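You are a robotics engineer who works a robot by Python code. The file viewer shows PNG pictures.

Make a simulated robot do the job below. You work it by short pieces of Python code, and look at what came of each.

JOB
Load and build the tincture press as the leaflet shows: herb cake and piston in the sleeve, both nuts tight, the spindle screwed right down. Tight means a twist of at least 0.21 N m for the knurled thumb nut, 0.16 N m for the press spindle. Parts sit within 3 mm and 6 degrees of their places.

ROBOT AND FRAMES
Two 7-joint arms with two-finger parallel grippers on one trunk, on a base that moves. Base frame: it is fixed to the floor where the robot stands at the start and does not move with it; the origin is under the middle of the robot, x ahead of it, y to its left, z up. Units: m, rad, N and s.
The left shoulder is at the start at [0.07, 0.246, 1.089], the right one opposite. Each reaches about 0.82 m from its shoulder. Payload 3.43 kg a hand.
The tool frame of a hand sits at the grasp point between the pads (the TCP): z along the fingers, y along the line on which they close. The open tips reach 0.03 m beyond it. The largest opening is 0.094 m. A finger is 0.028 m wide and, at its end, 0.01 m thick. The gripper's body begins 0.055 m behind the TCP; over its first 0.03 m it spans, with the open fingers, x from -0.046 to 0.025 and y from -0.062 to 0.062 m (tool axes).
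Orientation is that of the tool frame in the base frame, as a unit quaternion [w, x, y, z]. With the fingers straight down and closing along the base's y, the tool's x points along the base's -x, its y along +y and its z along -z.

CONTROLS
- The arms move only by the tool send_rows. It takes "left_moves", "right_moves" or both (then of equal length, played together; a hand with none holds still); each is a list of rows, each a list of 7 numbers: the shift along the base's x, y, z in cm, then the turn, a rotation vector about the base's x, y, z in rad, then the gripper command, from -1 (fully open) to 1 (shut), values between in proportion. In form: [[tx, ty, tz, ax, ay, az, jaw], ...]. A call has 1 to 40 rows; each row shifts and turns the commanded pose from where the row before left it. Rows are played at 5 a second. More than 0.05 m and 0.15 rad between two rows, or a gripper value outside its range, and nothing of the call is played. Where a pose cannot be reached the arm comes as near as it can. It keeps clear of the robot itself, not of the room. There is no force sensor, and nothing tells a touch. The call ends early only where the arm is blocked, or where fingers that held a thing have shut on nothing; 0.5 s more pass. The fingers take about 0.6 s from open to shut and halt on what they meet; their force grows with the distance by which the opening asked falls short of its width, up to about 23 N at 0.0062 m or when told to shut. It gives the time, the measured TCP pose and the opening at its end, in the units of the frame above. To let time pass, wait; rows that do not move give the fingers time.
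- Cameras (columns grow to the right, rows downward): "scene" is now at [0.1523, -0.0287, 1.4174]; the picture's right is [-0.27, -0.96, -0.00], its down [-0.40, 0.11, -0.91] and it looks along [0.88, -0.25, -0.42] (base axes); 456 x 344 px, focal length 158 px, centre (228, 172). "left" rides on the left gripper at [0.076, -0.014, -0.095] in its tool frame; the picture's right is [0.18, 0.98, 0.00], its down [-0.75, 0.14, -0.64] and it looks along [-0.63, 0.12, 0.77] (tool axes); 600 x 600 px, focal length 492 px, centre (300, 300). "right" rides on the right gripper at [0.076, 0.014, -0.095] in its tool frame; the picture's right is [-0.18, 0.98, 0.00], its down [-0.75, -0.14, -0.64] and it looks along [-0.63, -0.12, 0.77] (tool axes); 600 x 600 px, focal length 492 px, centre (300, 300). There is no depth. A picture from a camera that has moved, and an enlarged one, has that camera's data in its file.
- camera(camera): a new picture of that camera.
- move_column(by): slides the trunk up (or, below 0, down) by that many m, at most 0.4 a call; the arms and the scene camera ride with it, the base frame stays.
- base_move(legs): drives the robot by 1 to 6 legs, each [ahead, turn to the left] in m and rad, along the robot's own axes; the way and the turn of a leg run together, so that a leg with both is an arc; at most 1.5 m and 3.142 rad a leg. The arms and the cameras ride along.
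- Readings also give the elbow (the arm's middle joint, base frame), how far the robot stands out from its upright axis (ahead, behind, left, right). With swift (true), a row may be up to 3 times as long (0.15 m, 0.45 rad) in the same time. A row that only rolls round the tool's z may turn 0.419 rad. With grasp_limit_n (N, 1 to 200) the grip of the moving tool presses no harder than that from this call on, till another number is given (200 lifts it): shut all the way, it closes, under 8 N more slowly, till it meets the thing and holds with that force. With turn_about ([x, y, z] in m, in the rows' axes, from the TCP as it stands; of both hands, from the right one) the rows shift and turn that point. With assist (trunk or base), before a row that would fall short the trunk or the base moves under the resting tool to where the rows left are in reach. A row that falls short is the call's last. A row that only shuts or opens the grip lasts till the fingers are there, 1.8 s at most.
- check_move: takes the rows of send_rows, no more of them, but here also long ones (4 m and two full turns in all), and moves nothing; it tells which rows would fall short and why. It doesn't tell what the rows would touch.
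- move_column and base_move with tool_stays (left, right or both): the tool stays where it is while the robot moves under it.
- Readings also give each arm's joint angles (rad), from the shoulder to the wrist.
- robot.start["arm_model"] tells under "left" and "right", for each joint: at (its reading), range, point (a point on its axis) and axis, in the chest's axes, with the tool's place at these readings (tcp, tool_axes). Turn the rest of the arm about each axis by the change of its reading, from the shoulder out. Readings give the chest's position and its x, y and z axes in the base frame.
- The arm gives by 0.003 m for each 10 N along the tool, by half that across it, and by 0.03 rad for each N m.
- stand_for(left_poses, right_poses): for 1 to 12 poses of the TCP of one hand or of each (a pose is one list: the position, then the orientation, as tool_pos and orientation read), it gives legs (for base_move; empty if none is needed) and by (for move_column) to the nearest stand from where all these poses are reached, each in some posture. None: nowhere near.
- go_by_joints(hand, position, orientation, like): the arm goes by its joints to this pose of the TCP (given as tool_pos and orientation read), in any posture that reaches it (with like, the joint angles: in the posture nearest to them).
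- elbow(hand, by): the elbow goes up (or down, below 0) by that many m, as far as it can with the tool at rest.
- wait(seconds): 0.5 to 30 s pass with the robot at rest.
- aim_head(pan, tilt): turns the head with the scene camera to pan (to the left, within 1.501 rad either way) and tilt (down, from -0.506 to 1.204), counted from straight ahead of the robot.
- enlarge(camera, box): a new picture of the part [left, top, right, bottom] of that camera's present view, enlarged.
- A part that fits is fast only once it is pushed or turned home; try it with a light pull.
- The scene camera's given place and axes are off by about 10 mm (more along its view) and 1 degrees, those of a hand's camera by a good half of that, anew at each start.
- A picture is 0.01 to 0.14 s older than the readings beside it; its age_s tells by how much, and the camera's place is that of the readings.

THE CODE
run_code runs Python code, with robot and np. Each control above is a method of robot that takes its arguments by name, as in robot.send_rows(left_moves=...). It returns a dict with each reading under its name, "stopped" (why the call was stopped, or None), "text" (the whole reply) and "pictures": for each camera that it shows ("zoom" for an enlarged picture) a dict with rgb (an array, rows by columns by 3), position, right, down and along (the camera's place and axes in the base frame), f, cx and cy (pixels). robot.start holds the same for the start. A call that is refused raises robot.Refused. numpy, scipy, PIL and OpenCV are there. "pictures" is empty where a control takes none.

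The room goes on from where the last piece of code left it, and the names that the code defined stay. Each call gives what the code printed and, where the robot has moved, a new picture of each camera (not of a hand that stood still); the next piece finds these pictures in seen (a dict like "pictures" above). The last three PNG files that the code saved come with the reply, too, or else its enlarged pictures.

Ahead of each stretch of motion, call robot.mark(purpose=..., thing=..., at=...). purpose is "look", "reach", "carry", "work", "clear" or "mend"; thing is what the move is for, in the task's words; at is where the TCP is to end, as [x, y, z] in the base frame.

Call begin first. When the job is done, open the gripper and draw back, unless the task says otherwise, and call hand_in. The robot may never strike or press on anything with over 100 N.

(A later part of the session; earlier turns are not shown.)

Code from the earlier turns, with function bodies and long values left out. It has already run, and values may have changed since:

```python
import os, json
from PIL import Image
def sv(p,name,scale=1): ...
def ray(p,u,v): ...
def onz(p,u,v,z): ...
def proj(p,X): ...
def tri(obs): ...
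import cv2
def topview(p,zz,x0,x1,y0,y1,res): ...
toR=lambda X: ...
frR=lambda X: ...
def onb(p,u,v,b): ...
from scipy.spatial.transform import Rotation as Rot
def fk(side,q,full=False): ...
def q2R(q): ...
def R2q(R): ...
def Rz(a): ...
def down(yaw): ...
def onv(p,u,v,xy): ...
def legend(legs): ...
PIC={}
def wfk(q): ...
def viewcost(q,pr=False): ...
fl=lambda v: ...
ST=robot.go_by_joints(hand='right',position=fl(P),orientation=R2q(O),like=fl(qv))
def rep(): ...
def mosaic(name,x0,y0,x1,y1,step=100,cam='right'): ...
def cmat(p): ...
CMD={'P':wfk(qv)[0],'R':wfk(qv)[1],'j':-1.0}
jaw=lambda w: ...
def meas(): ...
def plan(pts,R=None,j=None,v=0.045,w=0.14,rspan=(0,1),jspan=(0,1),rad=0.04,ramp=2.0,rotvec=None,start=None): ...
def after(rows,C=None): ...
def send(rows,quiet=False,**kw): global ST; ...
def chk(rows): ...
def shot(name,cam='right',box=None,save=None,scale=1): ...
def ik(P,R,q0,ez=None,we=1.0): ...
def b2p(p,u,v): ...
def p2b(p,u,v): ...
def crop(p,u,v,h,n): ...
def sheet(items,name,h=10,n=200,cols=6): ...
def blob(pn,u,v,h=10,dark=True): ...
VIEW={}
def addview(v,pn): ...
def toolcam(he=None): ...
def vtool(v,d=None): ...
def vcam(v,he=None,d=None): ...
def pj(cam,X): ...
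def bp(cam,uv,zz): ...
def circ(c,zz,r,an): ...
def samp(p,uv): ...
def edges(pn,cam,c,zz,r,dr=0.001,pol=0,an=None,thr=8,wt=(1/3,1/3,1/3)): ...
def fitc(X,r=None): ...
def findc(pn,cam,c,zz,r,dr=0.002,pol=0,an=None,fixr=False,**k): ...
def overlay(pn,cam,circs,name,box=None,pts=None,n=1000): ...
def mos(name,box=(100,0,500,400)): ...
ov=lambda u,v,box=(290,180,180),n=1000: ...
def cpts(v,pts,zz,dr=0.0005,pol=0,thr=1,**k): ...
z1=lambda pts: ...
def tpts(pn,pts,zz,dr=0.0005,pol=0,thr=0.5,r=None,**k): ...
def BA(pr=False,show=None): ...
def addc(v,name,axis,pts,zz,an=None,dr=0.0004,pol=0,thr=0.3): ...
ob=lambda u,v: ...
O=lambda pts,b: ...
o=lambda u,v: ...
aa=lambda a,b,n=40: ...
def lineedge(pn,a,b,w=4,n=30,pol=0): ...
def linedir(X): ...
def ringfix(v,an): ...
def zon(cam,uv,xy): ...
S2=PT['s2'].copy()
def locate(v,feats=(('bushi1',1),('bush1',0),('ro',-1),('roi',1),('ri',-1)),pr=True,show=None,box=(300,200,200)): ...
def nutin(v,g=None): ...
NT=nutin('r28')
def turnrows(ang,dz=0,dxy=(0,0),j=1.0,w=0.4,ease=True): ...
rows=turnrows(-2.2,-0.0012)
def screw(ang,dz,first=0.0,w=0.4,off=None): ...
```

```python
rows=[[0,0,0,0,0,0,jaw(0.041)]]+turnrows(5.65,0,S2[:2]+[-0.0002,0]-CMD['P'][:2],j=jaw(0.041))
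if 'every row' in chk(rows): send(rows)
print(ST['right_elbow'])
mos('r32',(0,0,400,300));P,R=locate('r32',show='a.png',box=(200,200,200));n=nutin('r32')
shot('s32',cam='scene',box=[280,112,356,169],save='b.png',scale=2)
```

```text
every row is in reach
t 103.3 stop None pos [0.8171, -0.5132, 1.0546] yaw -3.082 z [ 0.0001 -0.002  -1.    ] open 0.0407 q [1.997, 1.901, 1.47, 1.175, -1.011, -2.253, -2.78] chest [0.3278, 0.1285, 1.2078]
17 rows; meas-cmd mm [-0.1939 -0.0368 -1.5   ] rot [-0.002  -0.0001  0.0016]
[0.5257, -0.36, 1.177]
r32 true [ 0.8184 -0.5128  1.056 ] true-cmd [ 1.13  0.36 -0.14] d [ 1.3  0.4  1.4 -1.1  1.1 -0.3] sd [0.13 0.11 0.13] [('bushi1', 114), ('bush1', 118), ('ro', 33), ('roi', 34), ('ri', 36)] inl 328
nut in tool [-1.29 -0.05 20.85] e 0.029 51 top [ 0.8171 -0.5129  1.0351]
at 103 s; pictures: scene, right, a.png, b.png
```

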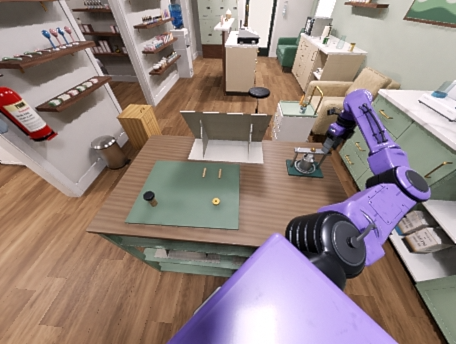

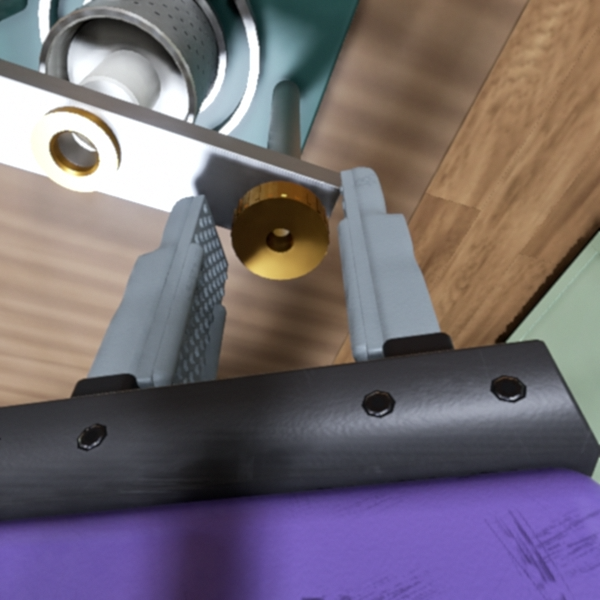

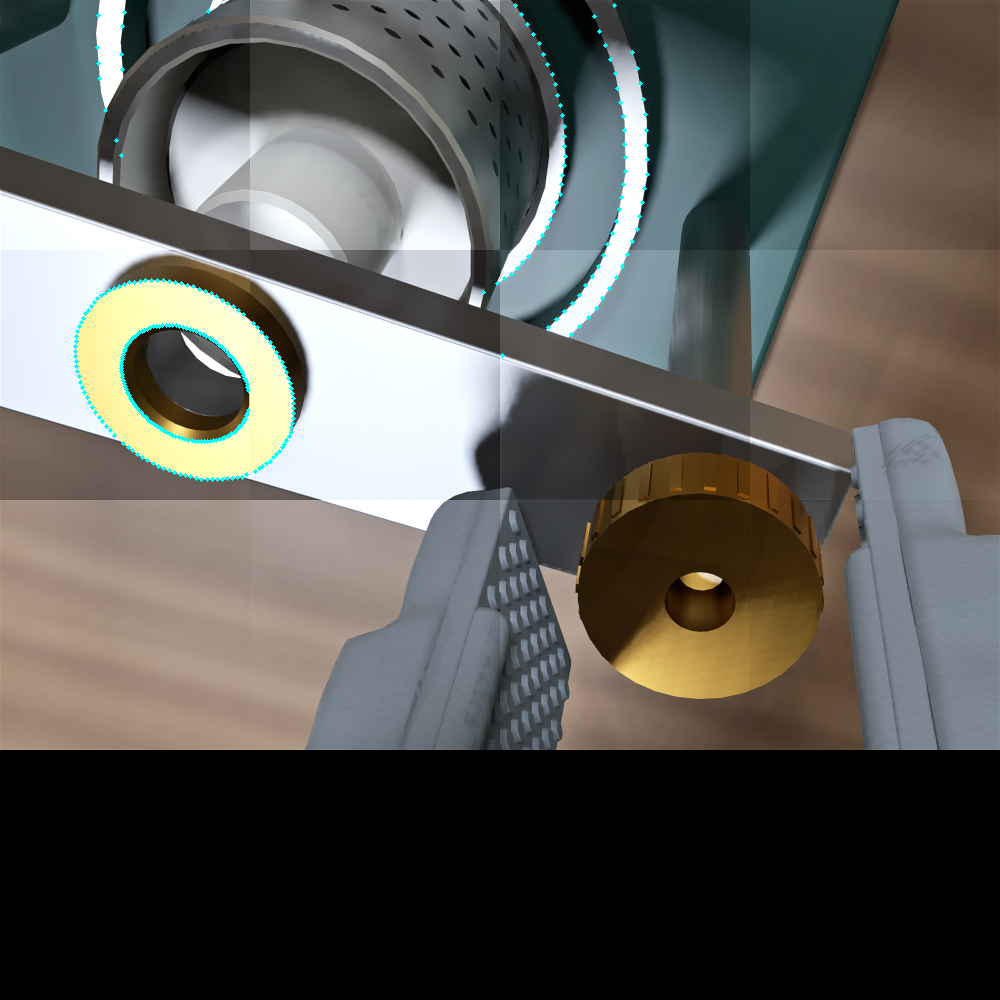

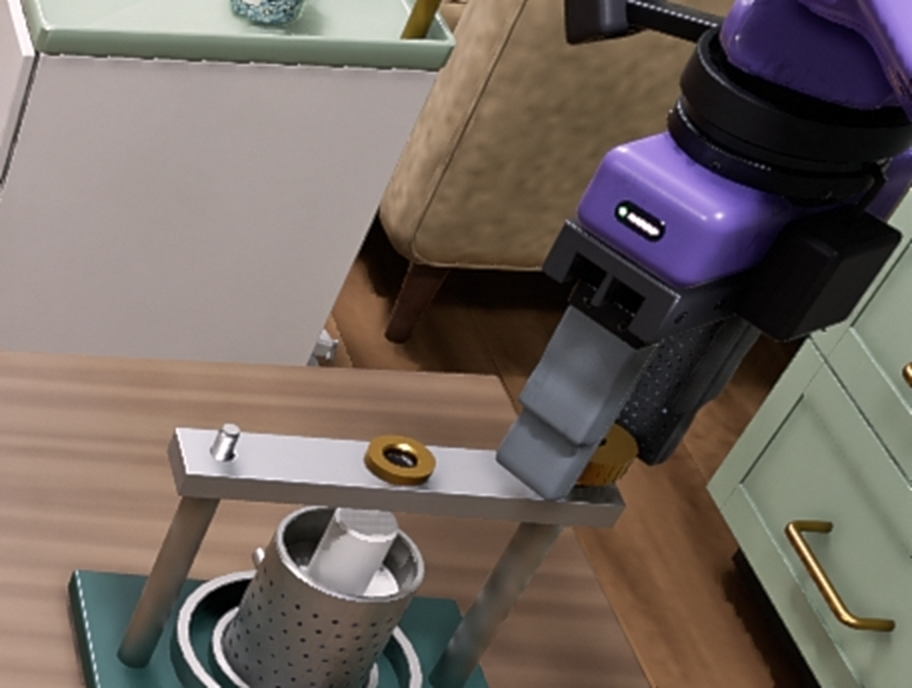

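```python
def knurl(v,n):
    tc=vcam('tool');an=np.linspace(-0.9,0.9,361)
    uv=np.array([pj(tc,circ(n[:2],n[2]+dz,0.0153,an)) for dz in np.linspace(-0.001,0.011,60)])
    return np.clip(samp(PIC[VIEW[v]['pn']],uv)*1.6,0,255).astype(np.uint8)[::-1]
KN=[]
def showk(v,n,name='c.png'):
    k=cv2.resize(knurl(v,n),None,fx=3,fy=2);cv2.putText(k,v,(3,14),0,0.5,(0,255,255));KN.append(k);Image.fromarray(np.vstack(KN[-5:])).save(name)
showk('r32',n)
send([[-0.08,0,-0.12,0,0,0,CMD['j']],[0,0,0,0,0,0,1.0]],quiet=True)
send(screw(-3.6,-0.003,off=[-0.0003,0]))
mos('r33',(0,0,600,400));P,R=locate('r33',show='a.png');NT=np.array([-0.0003,0,0.0198]);n=nutin('r33');showk('r33',n)
shot('s33',cam='scene',box=[280,112,356,169],save='b.png',scale=2)
```

```text
t 106.5 stop None pos [0.8171, -0.5139, 1.0539] yaw -0.399 z [ 0.0016 -0.0024 -1.    ] open 0.0287 q [1.499, 1.911, 1.712, 1.176, -0.908, -2.018, 0.698] chest [0.3279, 0.1304, 1.2093]
10 rows; meas-cmd mm [ 1.1819 -0.8361  2.    ] rot [-0.0024 -0.0016  0.0013]
r33 true [ 0.8165 -0.5126  1.0548] true-cmd [0.6  0.51 2.95] d [-0.6  1.3  0.9 -0.6 -0.5  0.3] sd [0.15 0.07 0.11] [('bushi1', 116), ('bush1', 118), ('ro', 48), ('roi', 47), ('ri', 73)] inl 394
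nut in tool [-1.03 -0.03 20.58] e 0.025 54 top [ 0.8175 -0.513   1.0343]
at 107 s; pictures: scene, right, a.png, c.png, b.png
```

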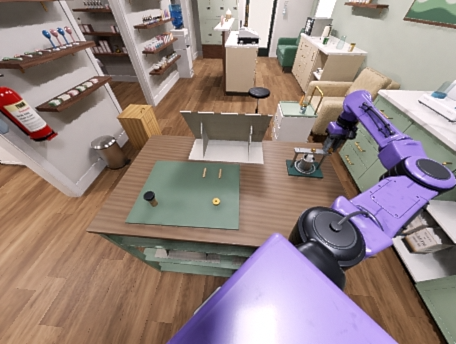

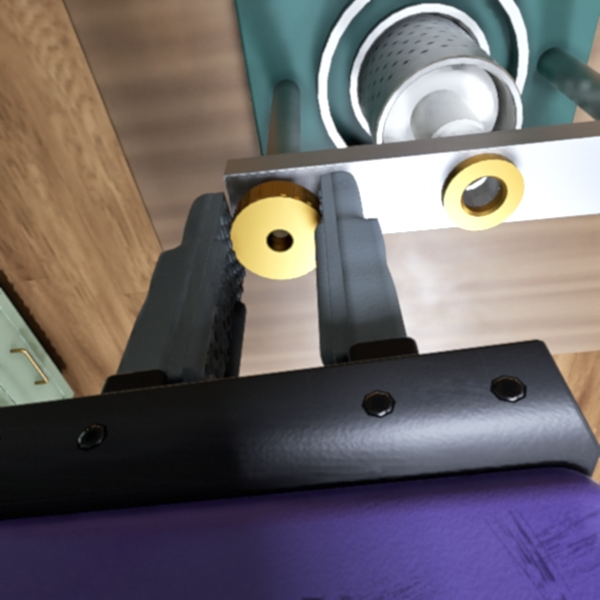

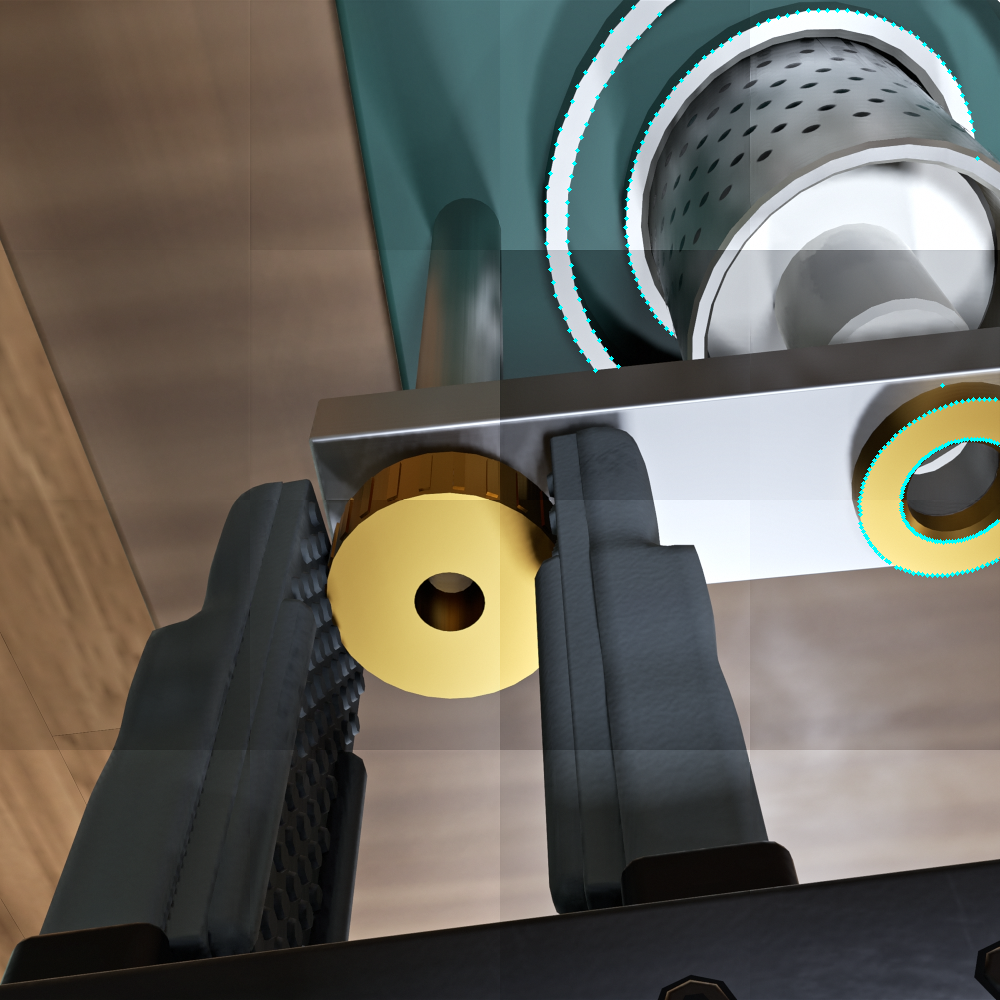

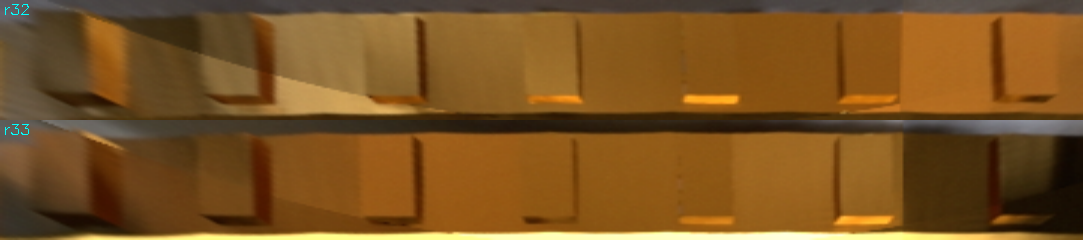

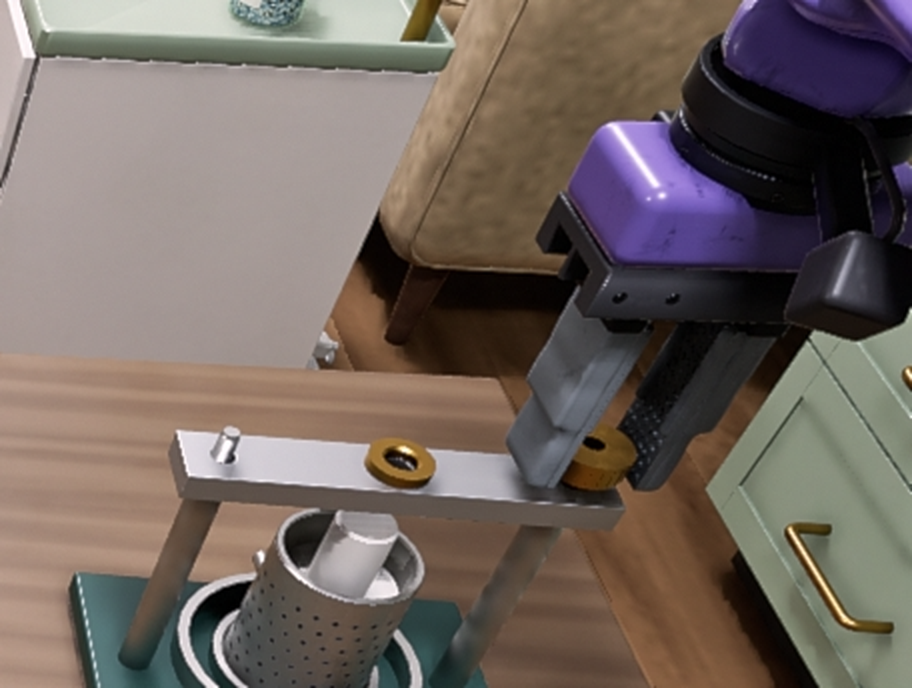

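```python
def kphase(v,n):
    tc=vcam('tool');an=np.linspace(-0.52,0.52,209)
    uv=np.array([pj(tc,circ(n[:2],n[2]+dz,0.0153,an)) for dz in np.linspace(0.0006,0.004,20)])
    I=samp(PIC[VIEW[v]['pn']],uv).mean(2);s=np.abs(np.log((I[:7].mean(0)+3)/(I[-8:].mean(0)+3)))
    z_=((s-s.mean())*np.exp(24j*an)).sum();return round(float(np.angle(z_)/24),3)
def check(v,a='a.png'):
    mos(v,(0,0,600,400));P,R=locate(v,show=a,box=(300,200,250));n=nutin(v);showk(v,n);print('knurl',kphase(v,n));return P,R,n
print(kphase('r33',n))
send(screw(-2.1,0.0014,off=[-0.0006,0]))
P,R,n=check('r34')
def windback(ang,xy,z_,w=0.041):
    rows=[[0,0,0,0,0,0,jaw(w)]]+turnrows(ang,z_-CMD['P'][2],np.array(xy)-CMD['P'][:2],j=jaw(w));send(rows)
top=P+R@n
windback(5.7,S2[:2]+[-0.0008,0],top[2]+0.0198)
P,R,n=check('r35')
```

```text
0.007
t 108.4 stop None pos [0.8176, -0.5138, 1.0535] yaw -2.499 z [ 0.  0. -1.] open 0.0287 q [1.176, 1.93, 1.864, 1.173, -0.813, -1.883, 2.723] chest [0.3279, 0.1302, 1.2091]
7 rows; meas-cmd mm [ 0.6486 -0.8615  0.2   ] rot [0.     0.     0.0013]
r34 true [ 0.8179 -0.5125  1.0546] true-cmd [0.91 0.48 1.29] d [ 0.3  1.3  1.1 -1.3 -0.6  0.1] sd [0.14 0.07 0.16] [('bushi1', 118), ('bush1', 92), ('ro', 19), ('roi', 18), ('ri', 15)] inl 258
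nut in tool [-1.1  -0.05 20.63] e 0.026 50 top [ 0.817  -0.5131  1.034 ]
knurl 0.005
t 112.6 stop None pos [0.8154, -0.5149, 1.0526] yaw -3.084 z [ 0.0021 -0.0019 -1.    ] open 0.0407 q [2.009, 1.909, 1.461, 1.178, -1.016, -2.248, -2.786] chest [0.328, 0.1298, 1.2087]
17 rows; meas-cmd mm [-1.2939 -1.7368 -1.158 ] rot [-0.0019 -0.0021 -0.0004]
r35 true [ 0.817  -0.5136  1.0534] true-cmd [ 0.26 -0.4  -0.34] d [ 1.6  1.3  0.8 -1.5  0.8 -0.2] sd [0.13 0.11 0.12] [('bushi1', 120), ('bush1', 119), ('ro', 29), ('roi', 34), ('ri', 31)] inl 326
nut in tool [ 0.37 -0.54 19.29] e 0.037 53 top [ 0.8173 -0.513   1.0341]
knurl -0.049
at 113 s; pictures: scene, right, a.png, c.png
```

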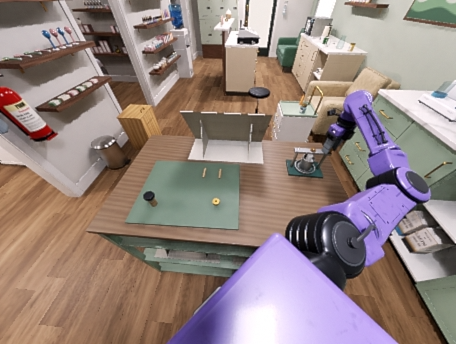

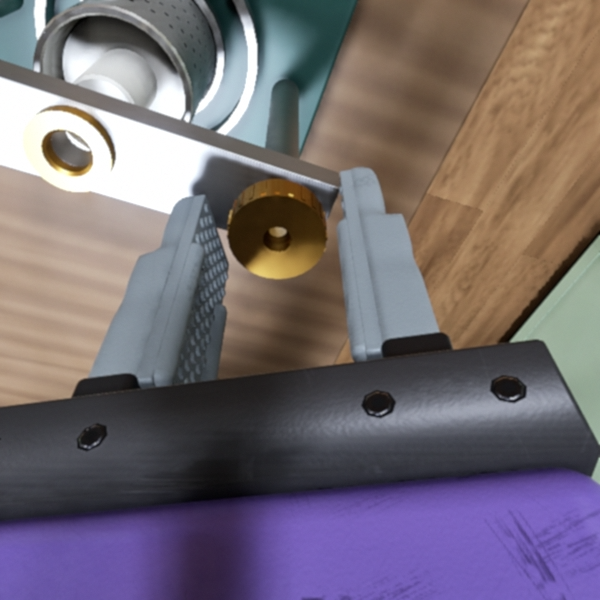

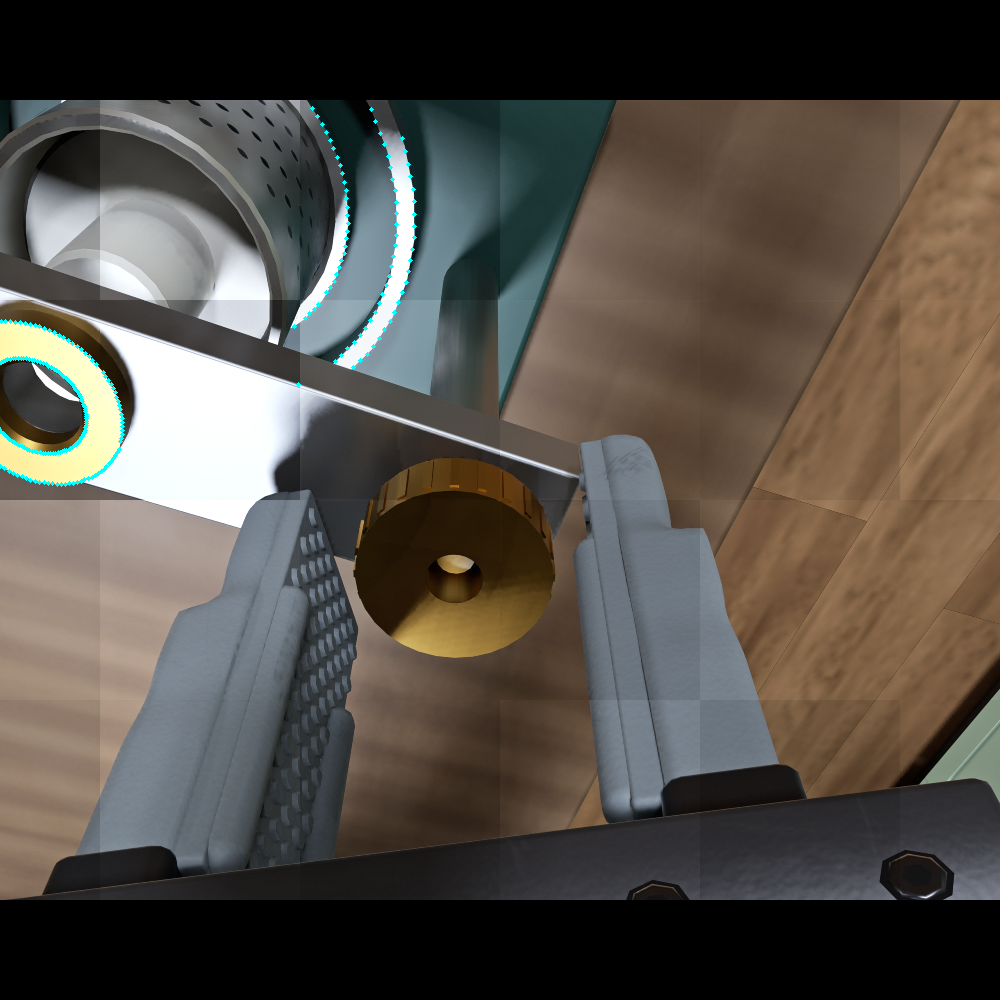

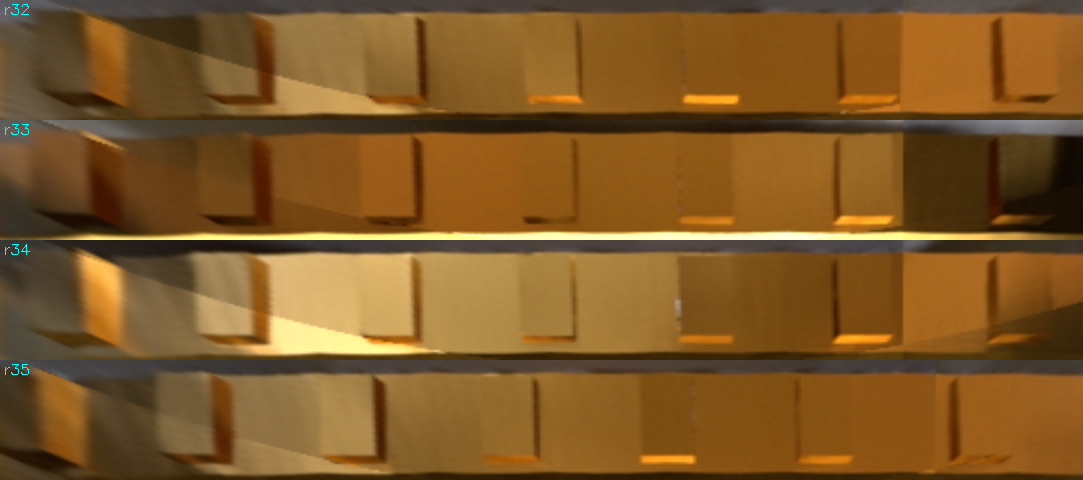

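```python
VN=[36]
def nv(): VN[0]+=1;return 'r%d'%(VN[0]-1)
wrapk=lambda a:(a+np.pi/24)%(np.pi/12)-np.pi/24
def stroke(k0,n,ang=5.7,force=14):
    send([[0,0,0,0,0,0,1.0]]+screw(-ang,-0.00125*ang/2/np.pi,off=[n[0]*0.5,0]),grasp_limit_n=force)
    v=nv();P,R,n=check(v);k=kphase(v,n);print('slip',wrapk(k-k0));return P,R,n,wrapk(k-k0)
k0=kphase('r35',n)
for i in range(2):
    P,R,n,sl=stroke(k0,n)
    if abs(sl)>0.02 or ST['stopped']:break
    windback(5.7,S2[:2]+[-0.0005,0.0002],(P+R@n)[2]+0.0198)
    v=nv();P,R,n=check(v);k0=kphase(v,n)
shot('s39',cam='scene',box=[280,112,356,169],save='b.png',scale=2)
```

```text
t 117.1 stop None pos [0.8163, -0.5128, 1.0515] yaw -2.501 z [-0.0019 -0.0006 -1.    ] open 0.0284 q [1.169, 1.93, 1.864, 1.173, -0.812, -1.881, 2.724] chest [0.3283, 0.1308, 1.2075]
17 rows; meas-cmd mm [-0.4301  0.4623 -1.124 ] rot [-0.0006  0.0019 -0.0006]
r36 true [ 0.8171 -0.5131  1.0523] true-cmd [ 0.33  0.12 -0.33] d [ 0.8 -0.3  0.8 -1.5 -0.5 -0.2] sd [0.14 0.08 0.16] [('bushi1', 118), ('bush1', 89), ('ro', 18), ('roi', 18), ('ri', 16)] inl 253
nut in tool [-0.01 -0.07 19.55] e 0.038 50 top [ 0.817  -0.5131  1.0327]
knurl -0.034
slip 0.014999999999999986
t 121.3 stop None pos [0.8163, -0.513, 1.0499] yaw -3.082 z [-0.004  -0.0001 -1.    ] open 0.0406 q [2.014, 1.904, 1.449, 1.173, -1.021, -2.244, -2.789] chest [0.3287, 0.1312, 1.2078]
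17 rows; meas-cmd mm [-0.6939 -0.0368 -2.6409] rot [-0.0001  0.004   0.0016]
r37 true [ 0.8179 -0.5133  1.0513] true-cmd [ 0.95 -0.32 -1.28] d [ 1.6 -0.3  1.4 -1.5 -0.2 -0.4] sd [0.13 0.11 0.12] [('bushi1', 120), ('bush1', 118), ('ro', 32), ('roi', 34), ('ri', 34)] inl 329
nut in tool [-0.78 -0.45 18.53] e 0.037 53 top [ 0.8171 -0.5129  1.0327]
knurl -0.086
t 125.7 stop None pos [0.8191, -0.5133, 1.0489] yaw -2.501 z [-0.0038 -0.0013 -1.    ] open 0.029 q [1.178, 1.932, 1.854, 1.175, -0.817, -1.874, 2.719] chest [0.3291, 0.1295, 1.2079]
17 rows; meas-cmd mm [ 2.1829 -0.5473 -2.5069] rot [-0.0013  0.0038 -0.0006]
r38 true [ 0.8178 -0.5126  1.05  ] true-cmd [ 0.84  0.18 -1.42] d [-1.3  0.7  1.1 -0.7  0.2  0.4] sd [0.14 0.07 0.16] [('bushi1', 118), ('bush1', 84), ('ro', 19), ('roi', 18), ('ri', 15)] inl 252
nut in tool [-1.02 -0.09 18.51] e 0.026 51 top [ 0.8168 -0.5131  1.0315]
knurl -0.028
slip 0.057999999999999996
at 126 s; pictures: scene, right, a.png, c.png, b.png
```

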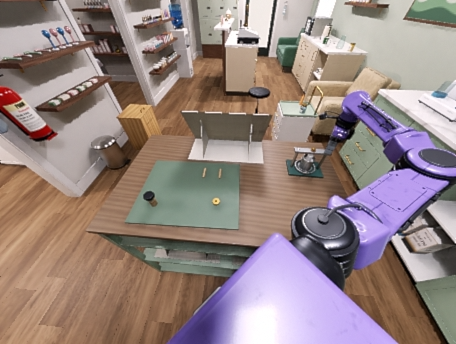

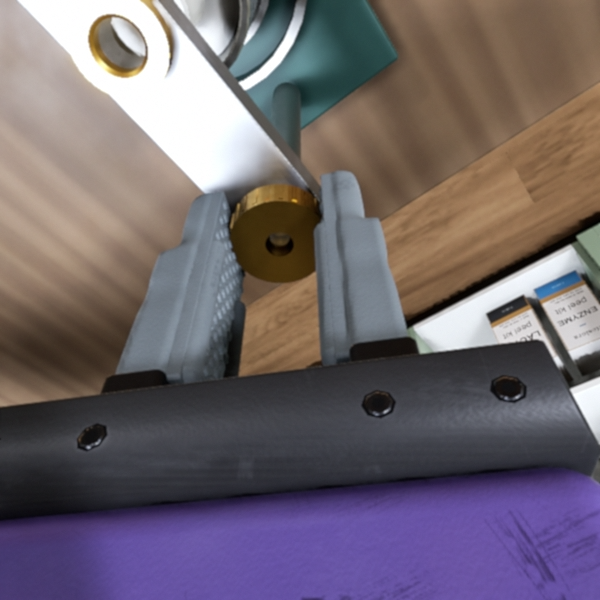

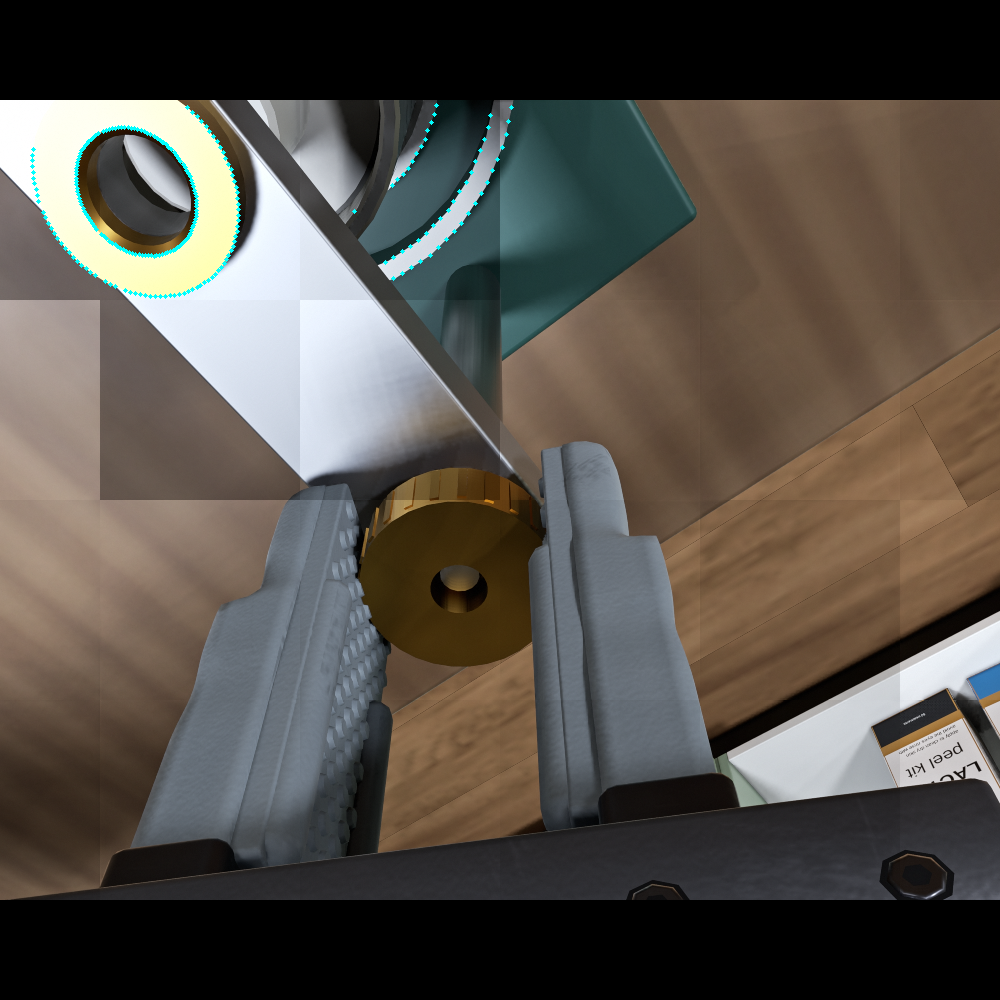

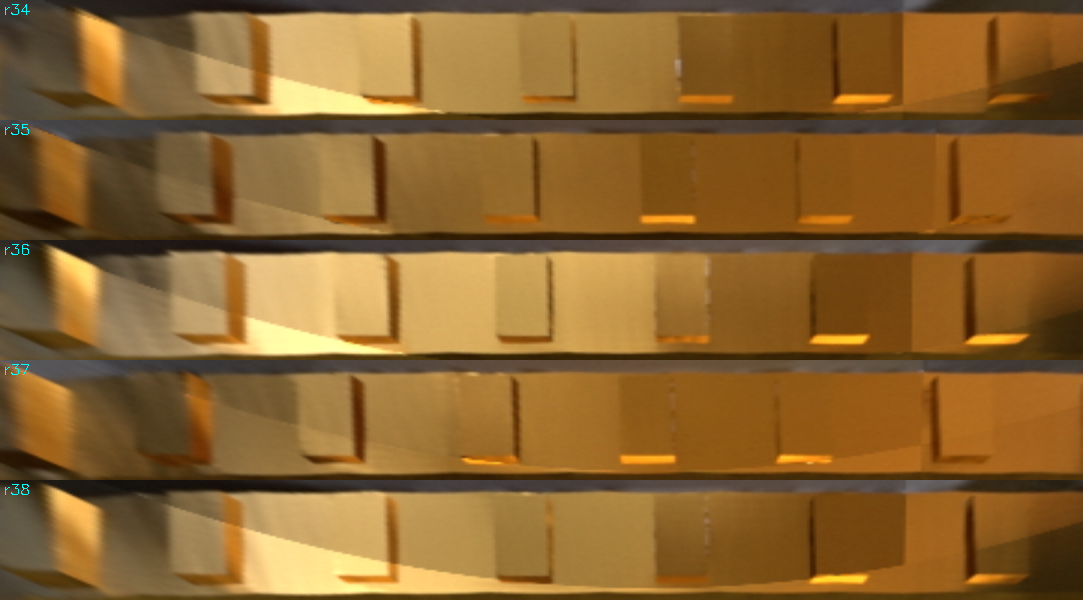

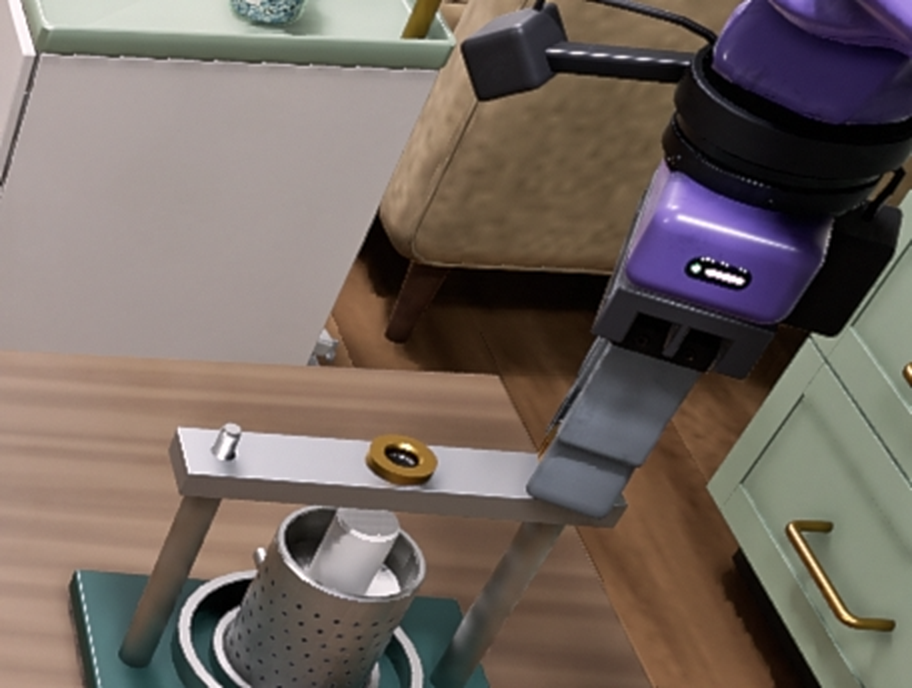

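```python
k0=kphase('r38',n)
send([[0,0,0,0,0,0,1.0],[0,0,0,0,0,-0.13,1.0]],grasp_limit_n=200)
v=nv();P,R,n=check(v);print('slip',wrapk(kphase(v,n)-k0))
os.remove('a.png')
```

```text
t 126.6 stop None pos [0.8191, -0.5133, 1.0489] yaw -2.628 z [-0.0039 -0.001  -1.    ] open 0.0287 q [1.155, 1.932, 1.864, 1.175, -0.808, -1.866, 2.843] chest [0.3286, 0.1293, 1.2079]
2 rows; meas-cmd mm [ 2.1829 -0.5473 -2.5069] rot [-0.001   0.0039  0.0021]
r39 true [ 0.818  -0.5127  1.05  ] true-cmd [ 1.06  0.04 -1.36] d [-1.1  0.6  1.1 -0.2 -0.4  0.3] sd [0.13 0.08 0.14] [('bushi1', 111), ('bush1', 117), ('ro', 19), ('roi', 21), ('ri', 18)] inl 285
nut in tool [-1.01 -0.09 18.48] e 0.028 50 top [ 0.817  -0.5132  1.0316]
knurl -0.03
slip -0.0020000000000000018
at 127 s; pictures: scene, right, c.png
```

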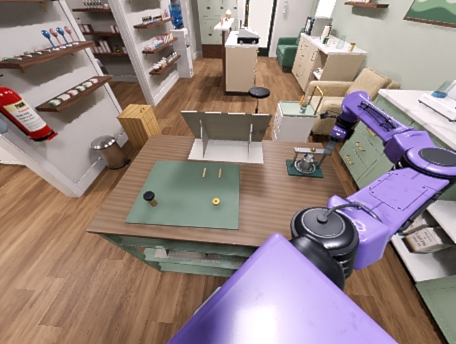

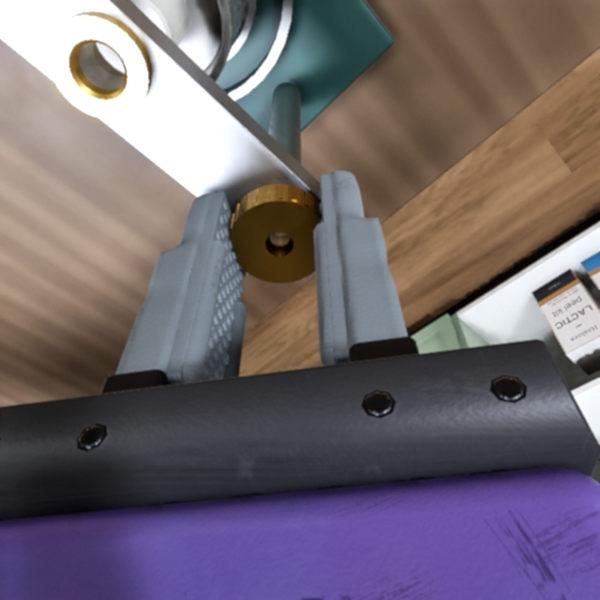

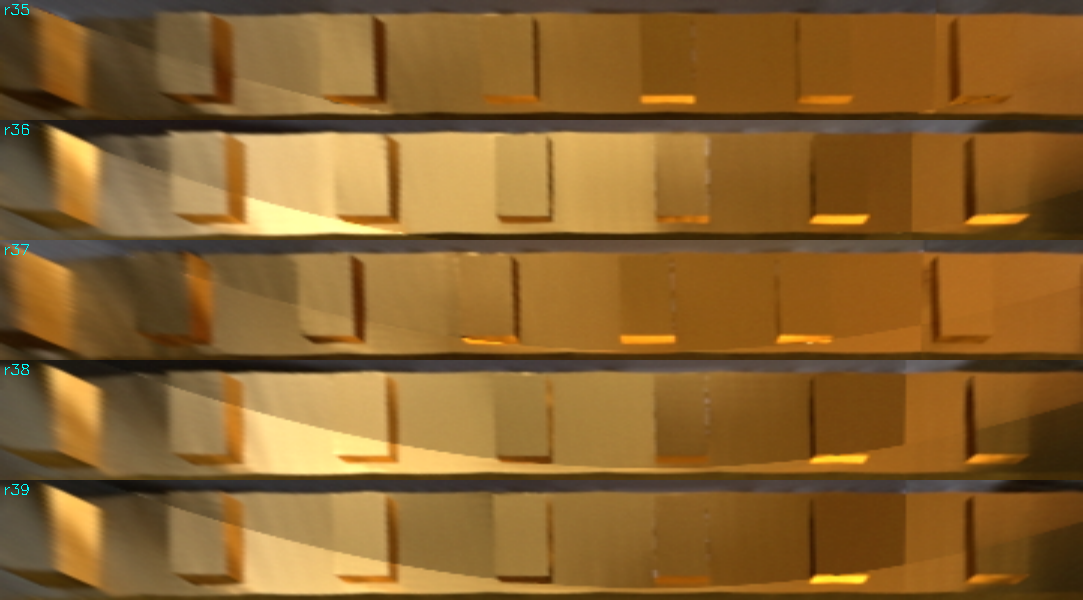

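```python
windback(5.8,S2[:2]+[-0.0010,0.0002],(P+R@n)[2]+0.0208)
send([[0,0,0,0,0,0,1.0]],grasp_limit_n=14,quiet=True)
v=nv();P,R,n=check(v);k0=kphase(v,n)
tot=0
for ang in [2.2,1.2,1.2,1.1]:
    send(screw(-ang,-0.00125*ang/2/np.pi,off=[n[0]*0.5,0]));tot+=ang
    v=nv();P,R,n=check(v);k=kphase(v,n);sl=wrapk(k-k0);k0=k;print('tot',tot,'slip',sl)
    if abs(sl)>0.015 or ST['stopped'] or abs(VIEW[v]['d'][5])>0.004 or abs(Rot.from_matrix(meas()[1]@CMD['R'].T).as_rotvec()[2])>0.009:break
shot('s43',cam='scene',box=[280,112,356,169],save='b.png',scale=2)
```

```text
t 130.8 stop None pos [0.8162, -0.5127, 1.052] yaw -3.114 z [-0.002 -0.    -1.   ] open 0.0407 q [2.004, 1.906, 1.459, 1.178, -1.012, -2.248, -2.749] chest [0.3282, 0.1294, 1.2069]
17 rows; meas-cmd mm [-0.2939  0.2632 -0.3643] rot [-0.      0.002  -0.0004]
r40 true [ 0.8176 -0.513   1.0517] true-cmd [ 1.11 -0.06 -0.64] d [ 1.8 -0.3  0.1 -2.2 -0.  -0.5] sd [0.13 0.11 0.12] [('bushi1', 120), ('bush1', 114), ('ro', 37), ('roi', 36), ('ri', 39)] inl 340
nut in tool [-0.37 -0.06 20.19] e 0.037 51 top [ 0.8171 -0.513   1.0315]
knurl 0.016
t 133.4 stop None pos [0.8184, -0.5123, 1.0506] yaw 0.969 z [ 0.0035  0.0019 -1.    ] open 0.0285 q [1.709, 1.906, 1.604, 1.182, -0.955, -2.105, -0.621] chest [0.3286, 0.1292, 1.2076]
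7 rows; meas-cmd mm [ 2.1983  0.8226 -1.3266] rot [ 0.0019 -0.0035 -0.0007]
r41 true [ 0.8174 -0.5127  1.0508] true-cmd [ 1.21  0.39 -1.13] d [-1.  -0.4  0.2 -1.9  0.8  0.2] sd [0.24 0.24 0.3 ] [('bushi1', 6), ('bush1', 16), ('ro', 49), ('roi', 45), ('ri', 38)] inl 149
nut in tool [-0.34 -0.09 20.18] e 0.033 51 top [ 0.8177 -0.5125  1.0306]
knurl 0.01
tot 2.2 slip -0.006000000000000005
t 134.7 stop None pos [0.8166, -0.5131, 1.0501] yaw -0.231 z [ 0.0018 -0.0022 -1.    ] open 0.0285 q [1.52, 1.909, 1.696, 1.178, -0.913, -2.018, 0.534] chest [0.3287, 0.1297, 1.2076]
4 rows; meas-cmd mm [ 0.4687 -0.1588 -1.5879] rot [-0.0022 -0.0018 -0.0006]
r42 true [ 0.8173 -0.5129  1.0509] true-cmd [ 1.17  0.06 -0.78] d [ 0.7  0.2  0.8  0.4 -1.  -0.1] sd [0.16 0.07 0.1 ] [('bushi1', 117), ('bush1', 116), ('ro', 61), ('roi', 71), ('ri', 72)] inl 432
nut in tool [-0.16  0.01 19.87] e 0.025 54 top [ 0.8175 -0.5129  1.031 ]
knurl 0.015
tot 3.4000000000000004 slip 0.0050000000000000044
t 136.0 stop None pos [0.8162, -0.5135, 1.0499] yaw -1.434 z [ 0.0002 -0.0028 -1.    ] open 0.0285 q [1.323, 1.92, 1.789, 1.178, -0.862, -1.934, 1.688] chest [0.3284, 0.1295, 1.2076]
4 rows; meas-cmd mm [ 0.0023 -0.6196 -1.5491] rot [-0.0028 -0.0002 -0.0035]
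r43 true [ 0.8172 -0.513   1.0506] true-cmd [ 0.97 -0.08 -0.89] d [ 1.   0.5  0.7  0.4 -0.  -0.2] sd [0.13 0.12 0.35] [('bushi1', 58), ('bush1', 65), ('ro', 23), ('roi', 18)] inl 156
nut in tool [-0.33 -0.03 20.15] e 0.030 50 top [ 0.8172 -0.5133  1.0304]
knurl 0.012
tot 4.6000000000000005 slip -0.0030000000000000027
t 137.6 stop None pos [0.8178, -0.5134, 1.0497] yaw -2.534 z [ 0.0006 -0.0019 -1.    ] open 0.0293 q [1.203, 1.932, 1.838, 1.182, -0.827, -1.873, 2.756] chest [0.3294, 0.1298, 1.2094]
4 rows; meas-cmd mm [ 1.4441 -0.451  -1.5303] rot [-0.0019 -0.0006 -0.0042]
r44 true [ 0.8182 -0.5123  1.0504] true-cmd [ 1.8   0.66 -0.87] d [ 0.4  1.1  0.7 -1.7 -0.   0. ] sd [0.13 0.07 0.15] [('bushi1', 118), ('bush1', 102), ('ro', 18), ('roi', 22), ('ri', 14)] inl 270
nut in tool [-1.41 -0.03 19.72] e 0.029 53 top [ 0.817  -0.5131  1.0306]
knurl -0.089
tot 5.700000000000001 slip -0.10099999999999999
at 138 s; pictures: scene, right, a.png, c.png, b.png
```

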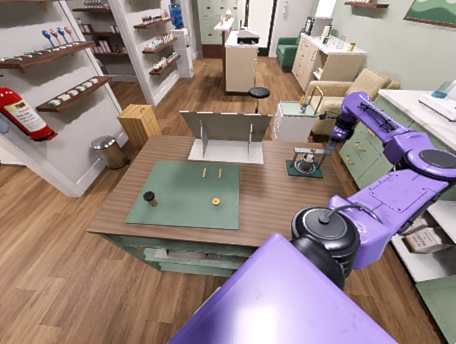

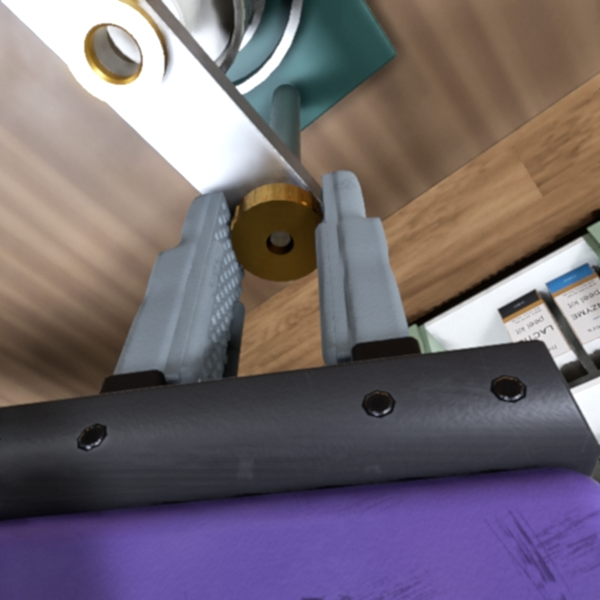

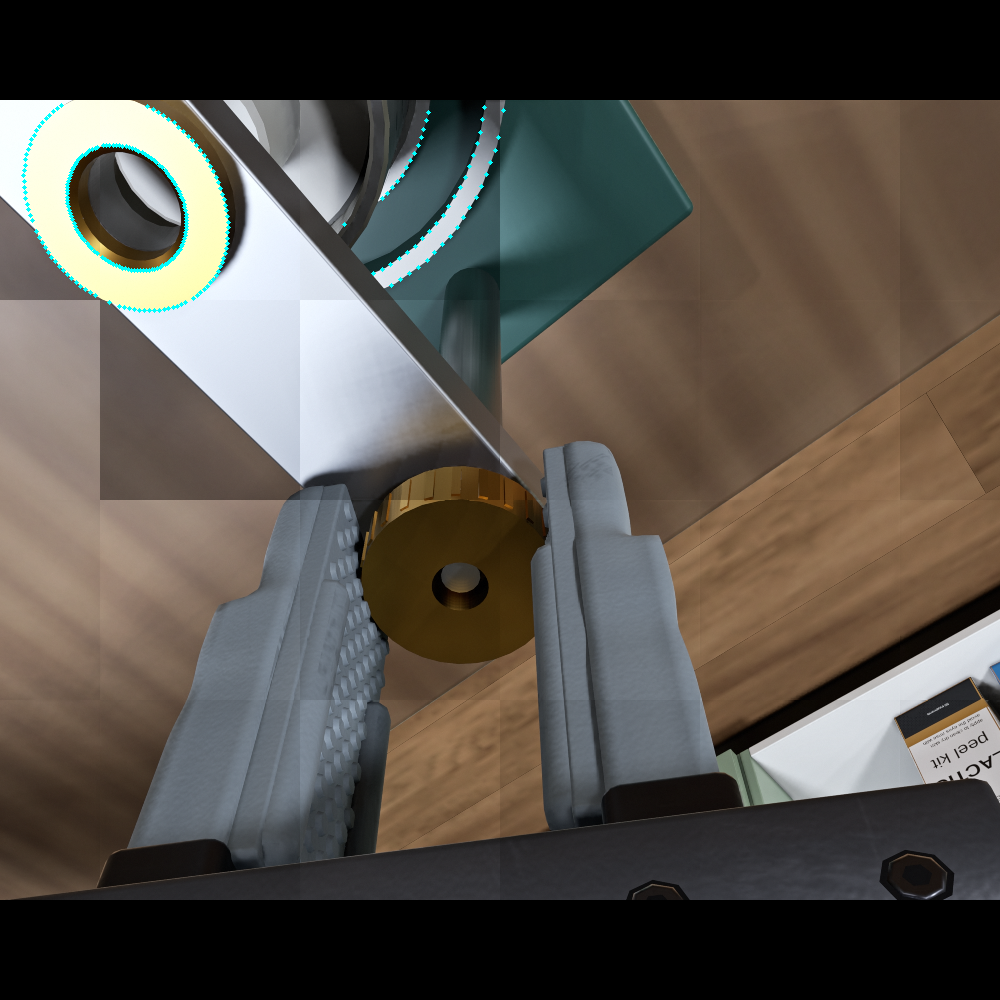

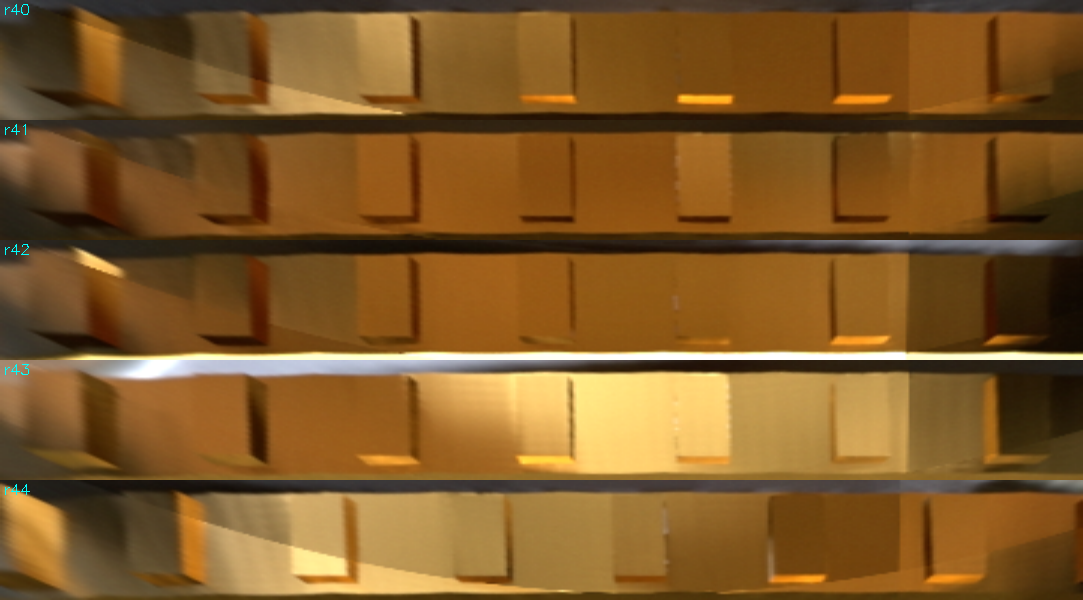

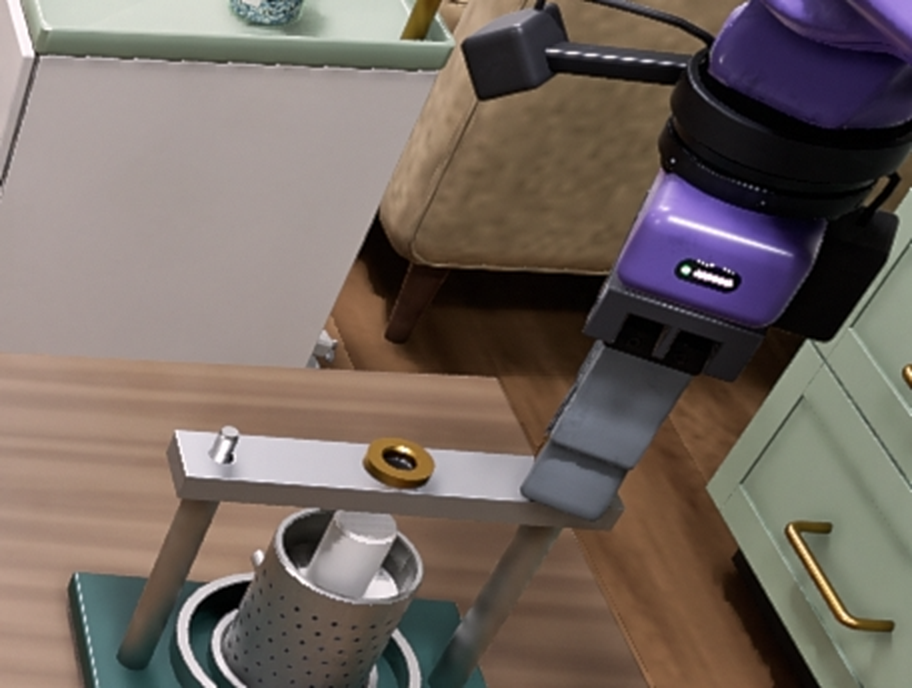

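```python
send([[0,0,0,0,0,0,1.0],[0,0,0,0,0,-0.09,1.0],[0,0,0,0,0,-0.09,1.0]],grasp_limit_n=200)
v=nv();P,R,n=check(v);k=kphase(v,n);print('slip',wrapk(k-k0));k0=k
print('true yaw - cmd',[ (w,round(float(Rot.from_matrix(vtool(w)[1]@PIC[w+'m']['cR'].T).as_rotvec()[2]),4)) for w in ['r31','r34','r36','r38','r39','r42','r43','r44',v]])
os.remove('a.png')
```

```text
t 138.7 stop None pos [0.8173, -0.5137, 1.0495] yaw -2.704 z [-0.0011 -0.0043 -1.    ] open 0.0282 q [1.169, 1.934, 1.852, 1.182, -0.82, -1.859, 2.92] chest [0.329, 0.1297, 1.2094]
3 rows; meas-cmd mm [ 0.9441 -0.751  -1.7303] rot [-0.0043  0.0011  0.006 ]
r45 true [ 0.8177 -0.5126  1.0502] true-cmd [ 1.3   0.37 -1.01] d [ 0.4  1.1  0.7 -1.9 -0.3  0. ] sd [0.13 0.08 0.14] [('bushi1', 116), ('bush1', 117), ('ro', 23), ('roi', 22), ('ri', 21)] inl 293
nut in tool [-0.82  0.02 19.56] e 0.038 51 top [ 0.8169 -0.513   1.0307]
knurl -0.012
slip 0.07699999999999999
true yaw - cmd [('r31', 0.0041), ('r34', 0.002), ('r36', -0.001), ('r38', 0.002), ('r39', 0.0034), ('r42', -0.0007), ('r43', -0.0024), ('r44', -0.003), ('r45', 0.0065)]
at 139 s; pictures: scene, right, c.png
```

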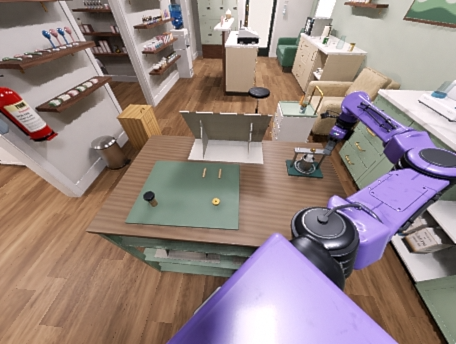

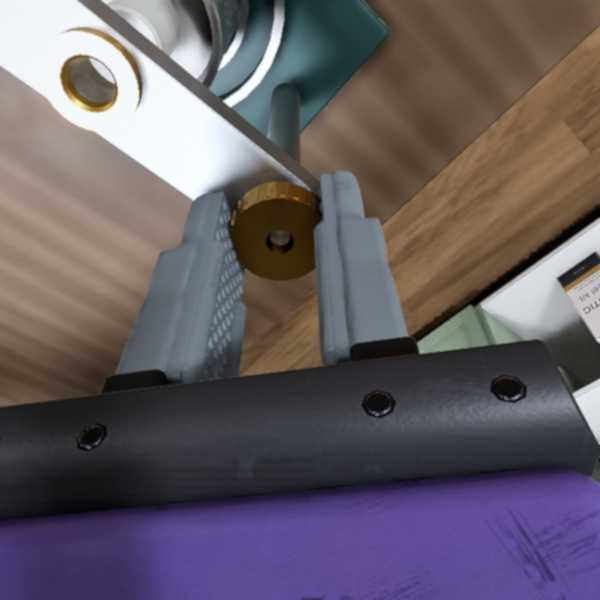

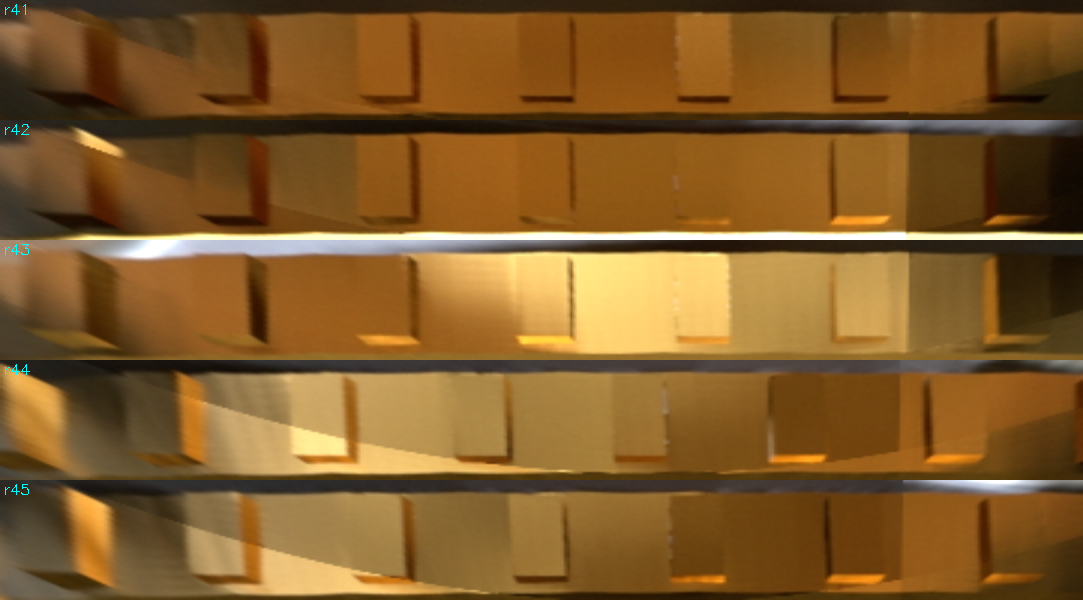

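```python
rows=[[0,0,0,0,0,-0.05,1.0]]*4
t=chk(rows)
```

```text
every row is in reach
at 139 s; pictures: scene
```

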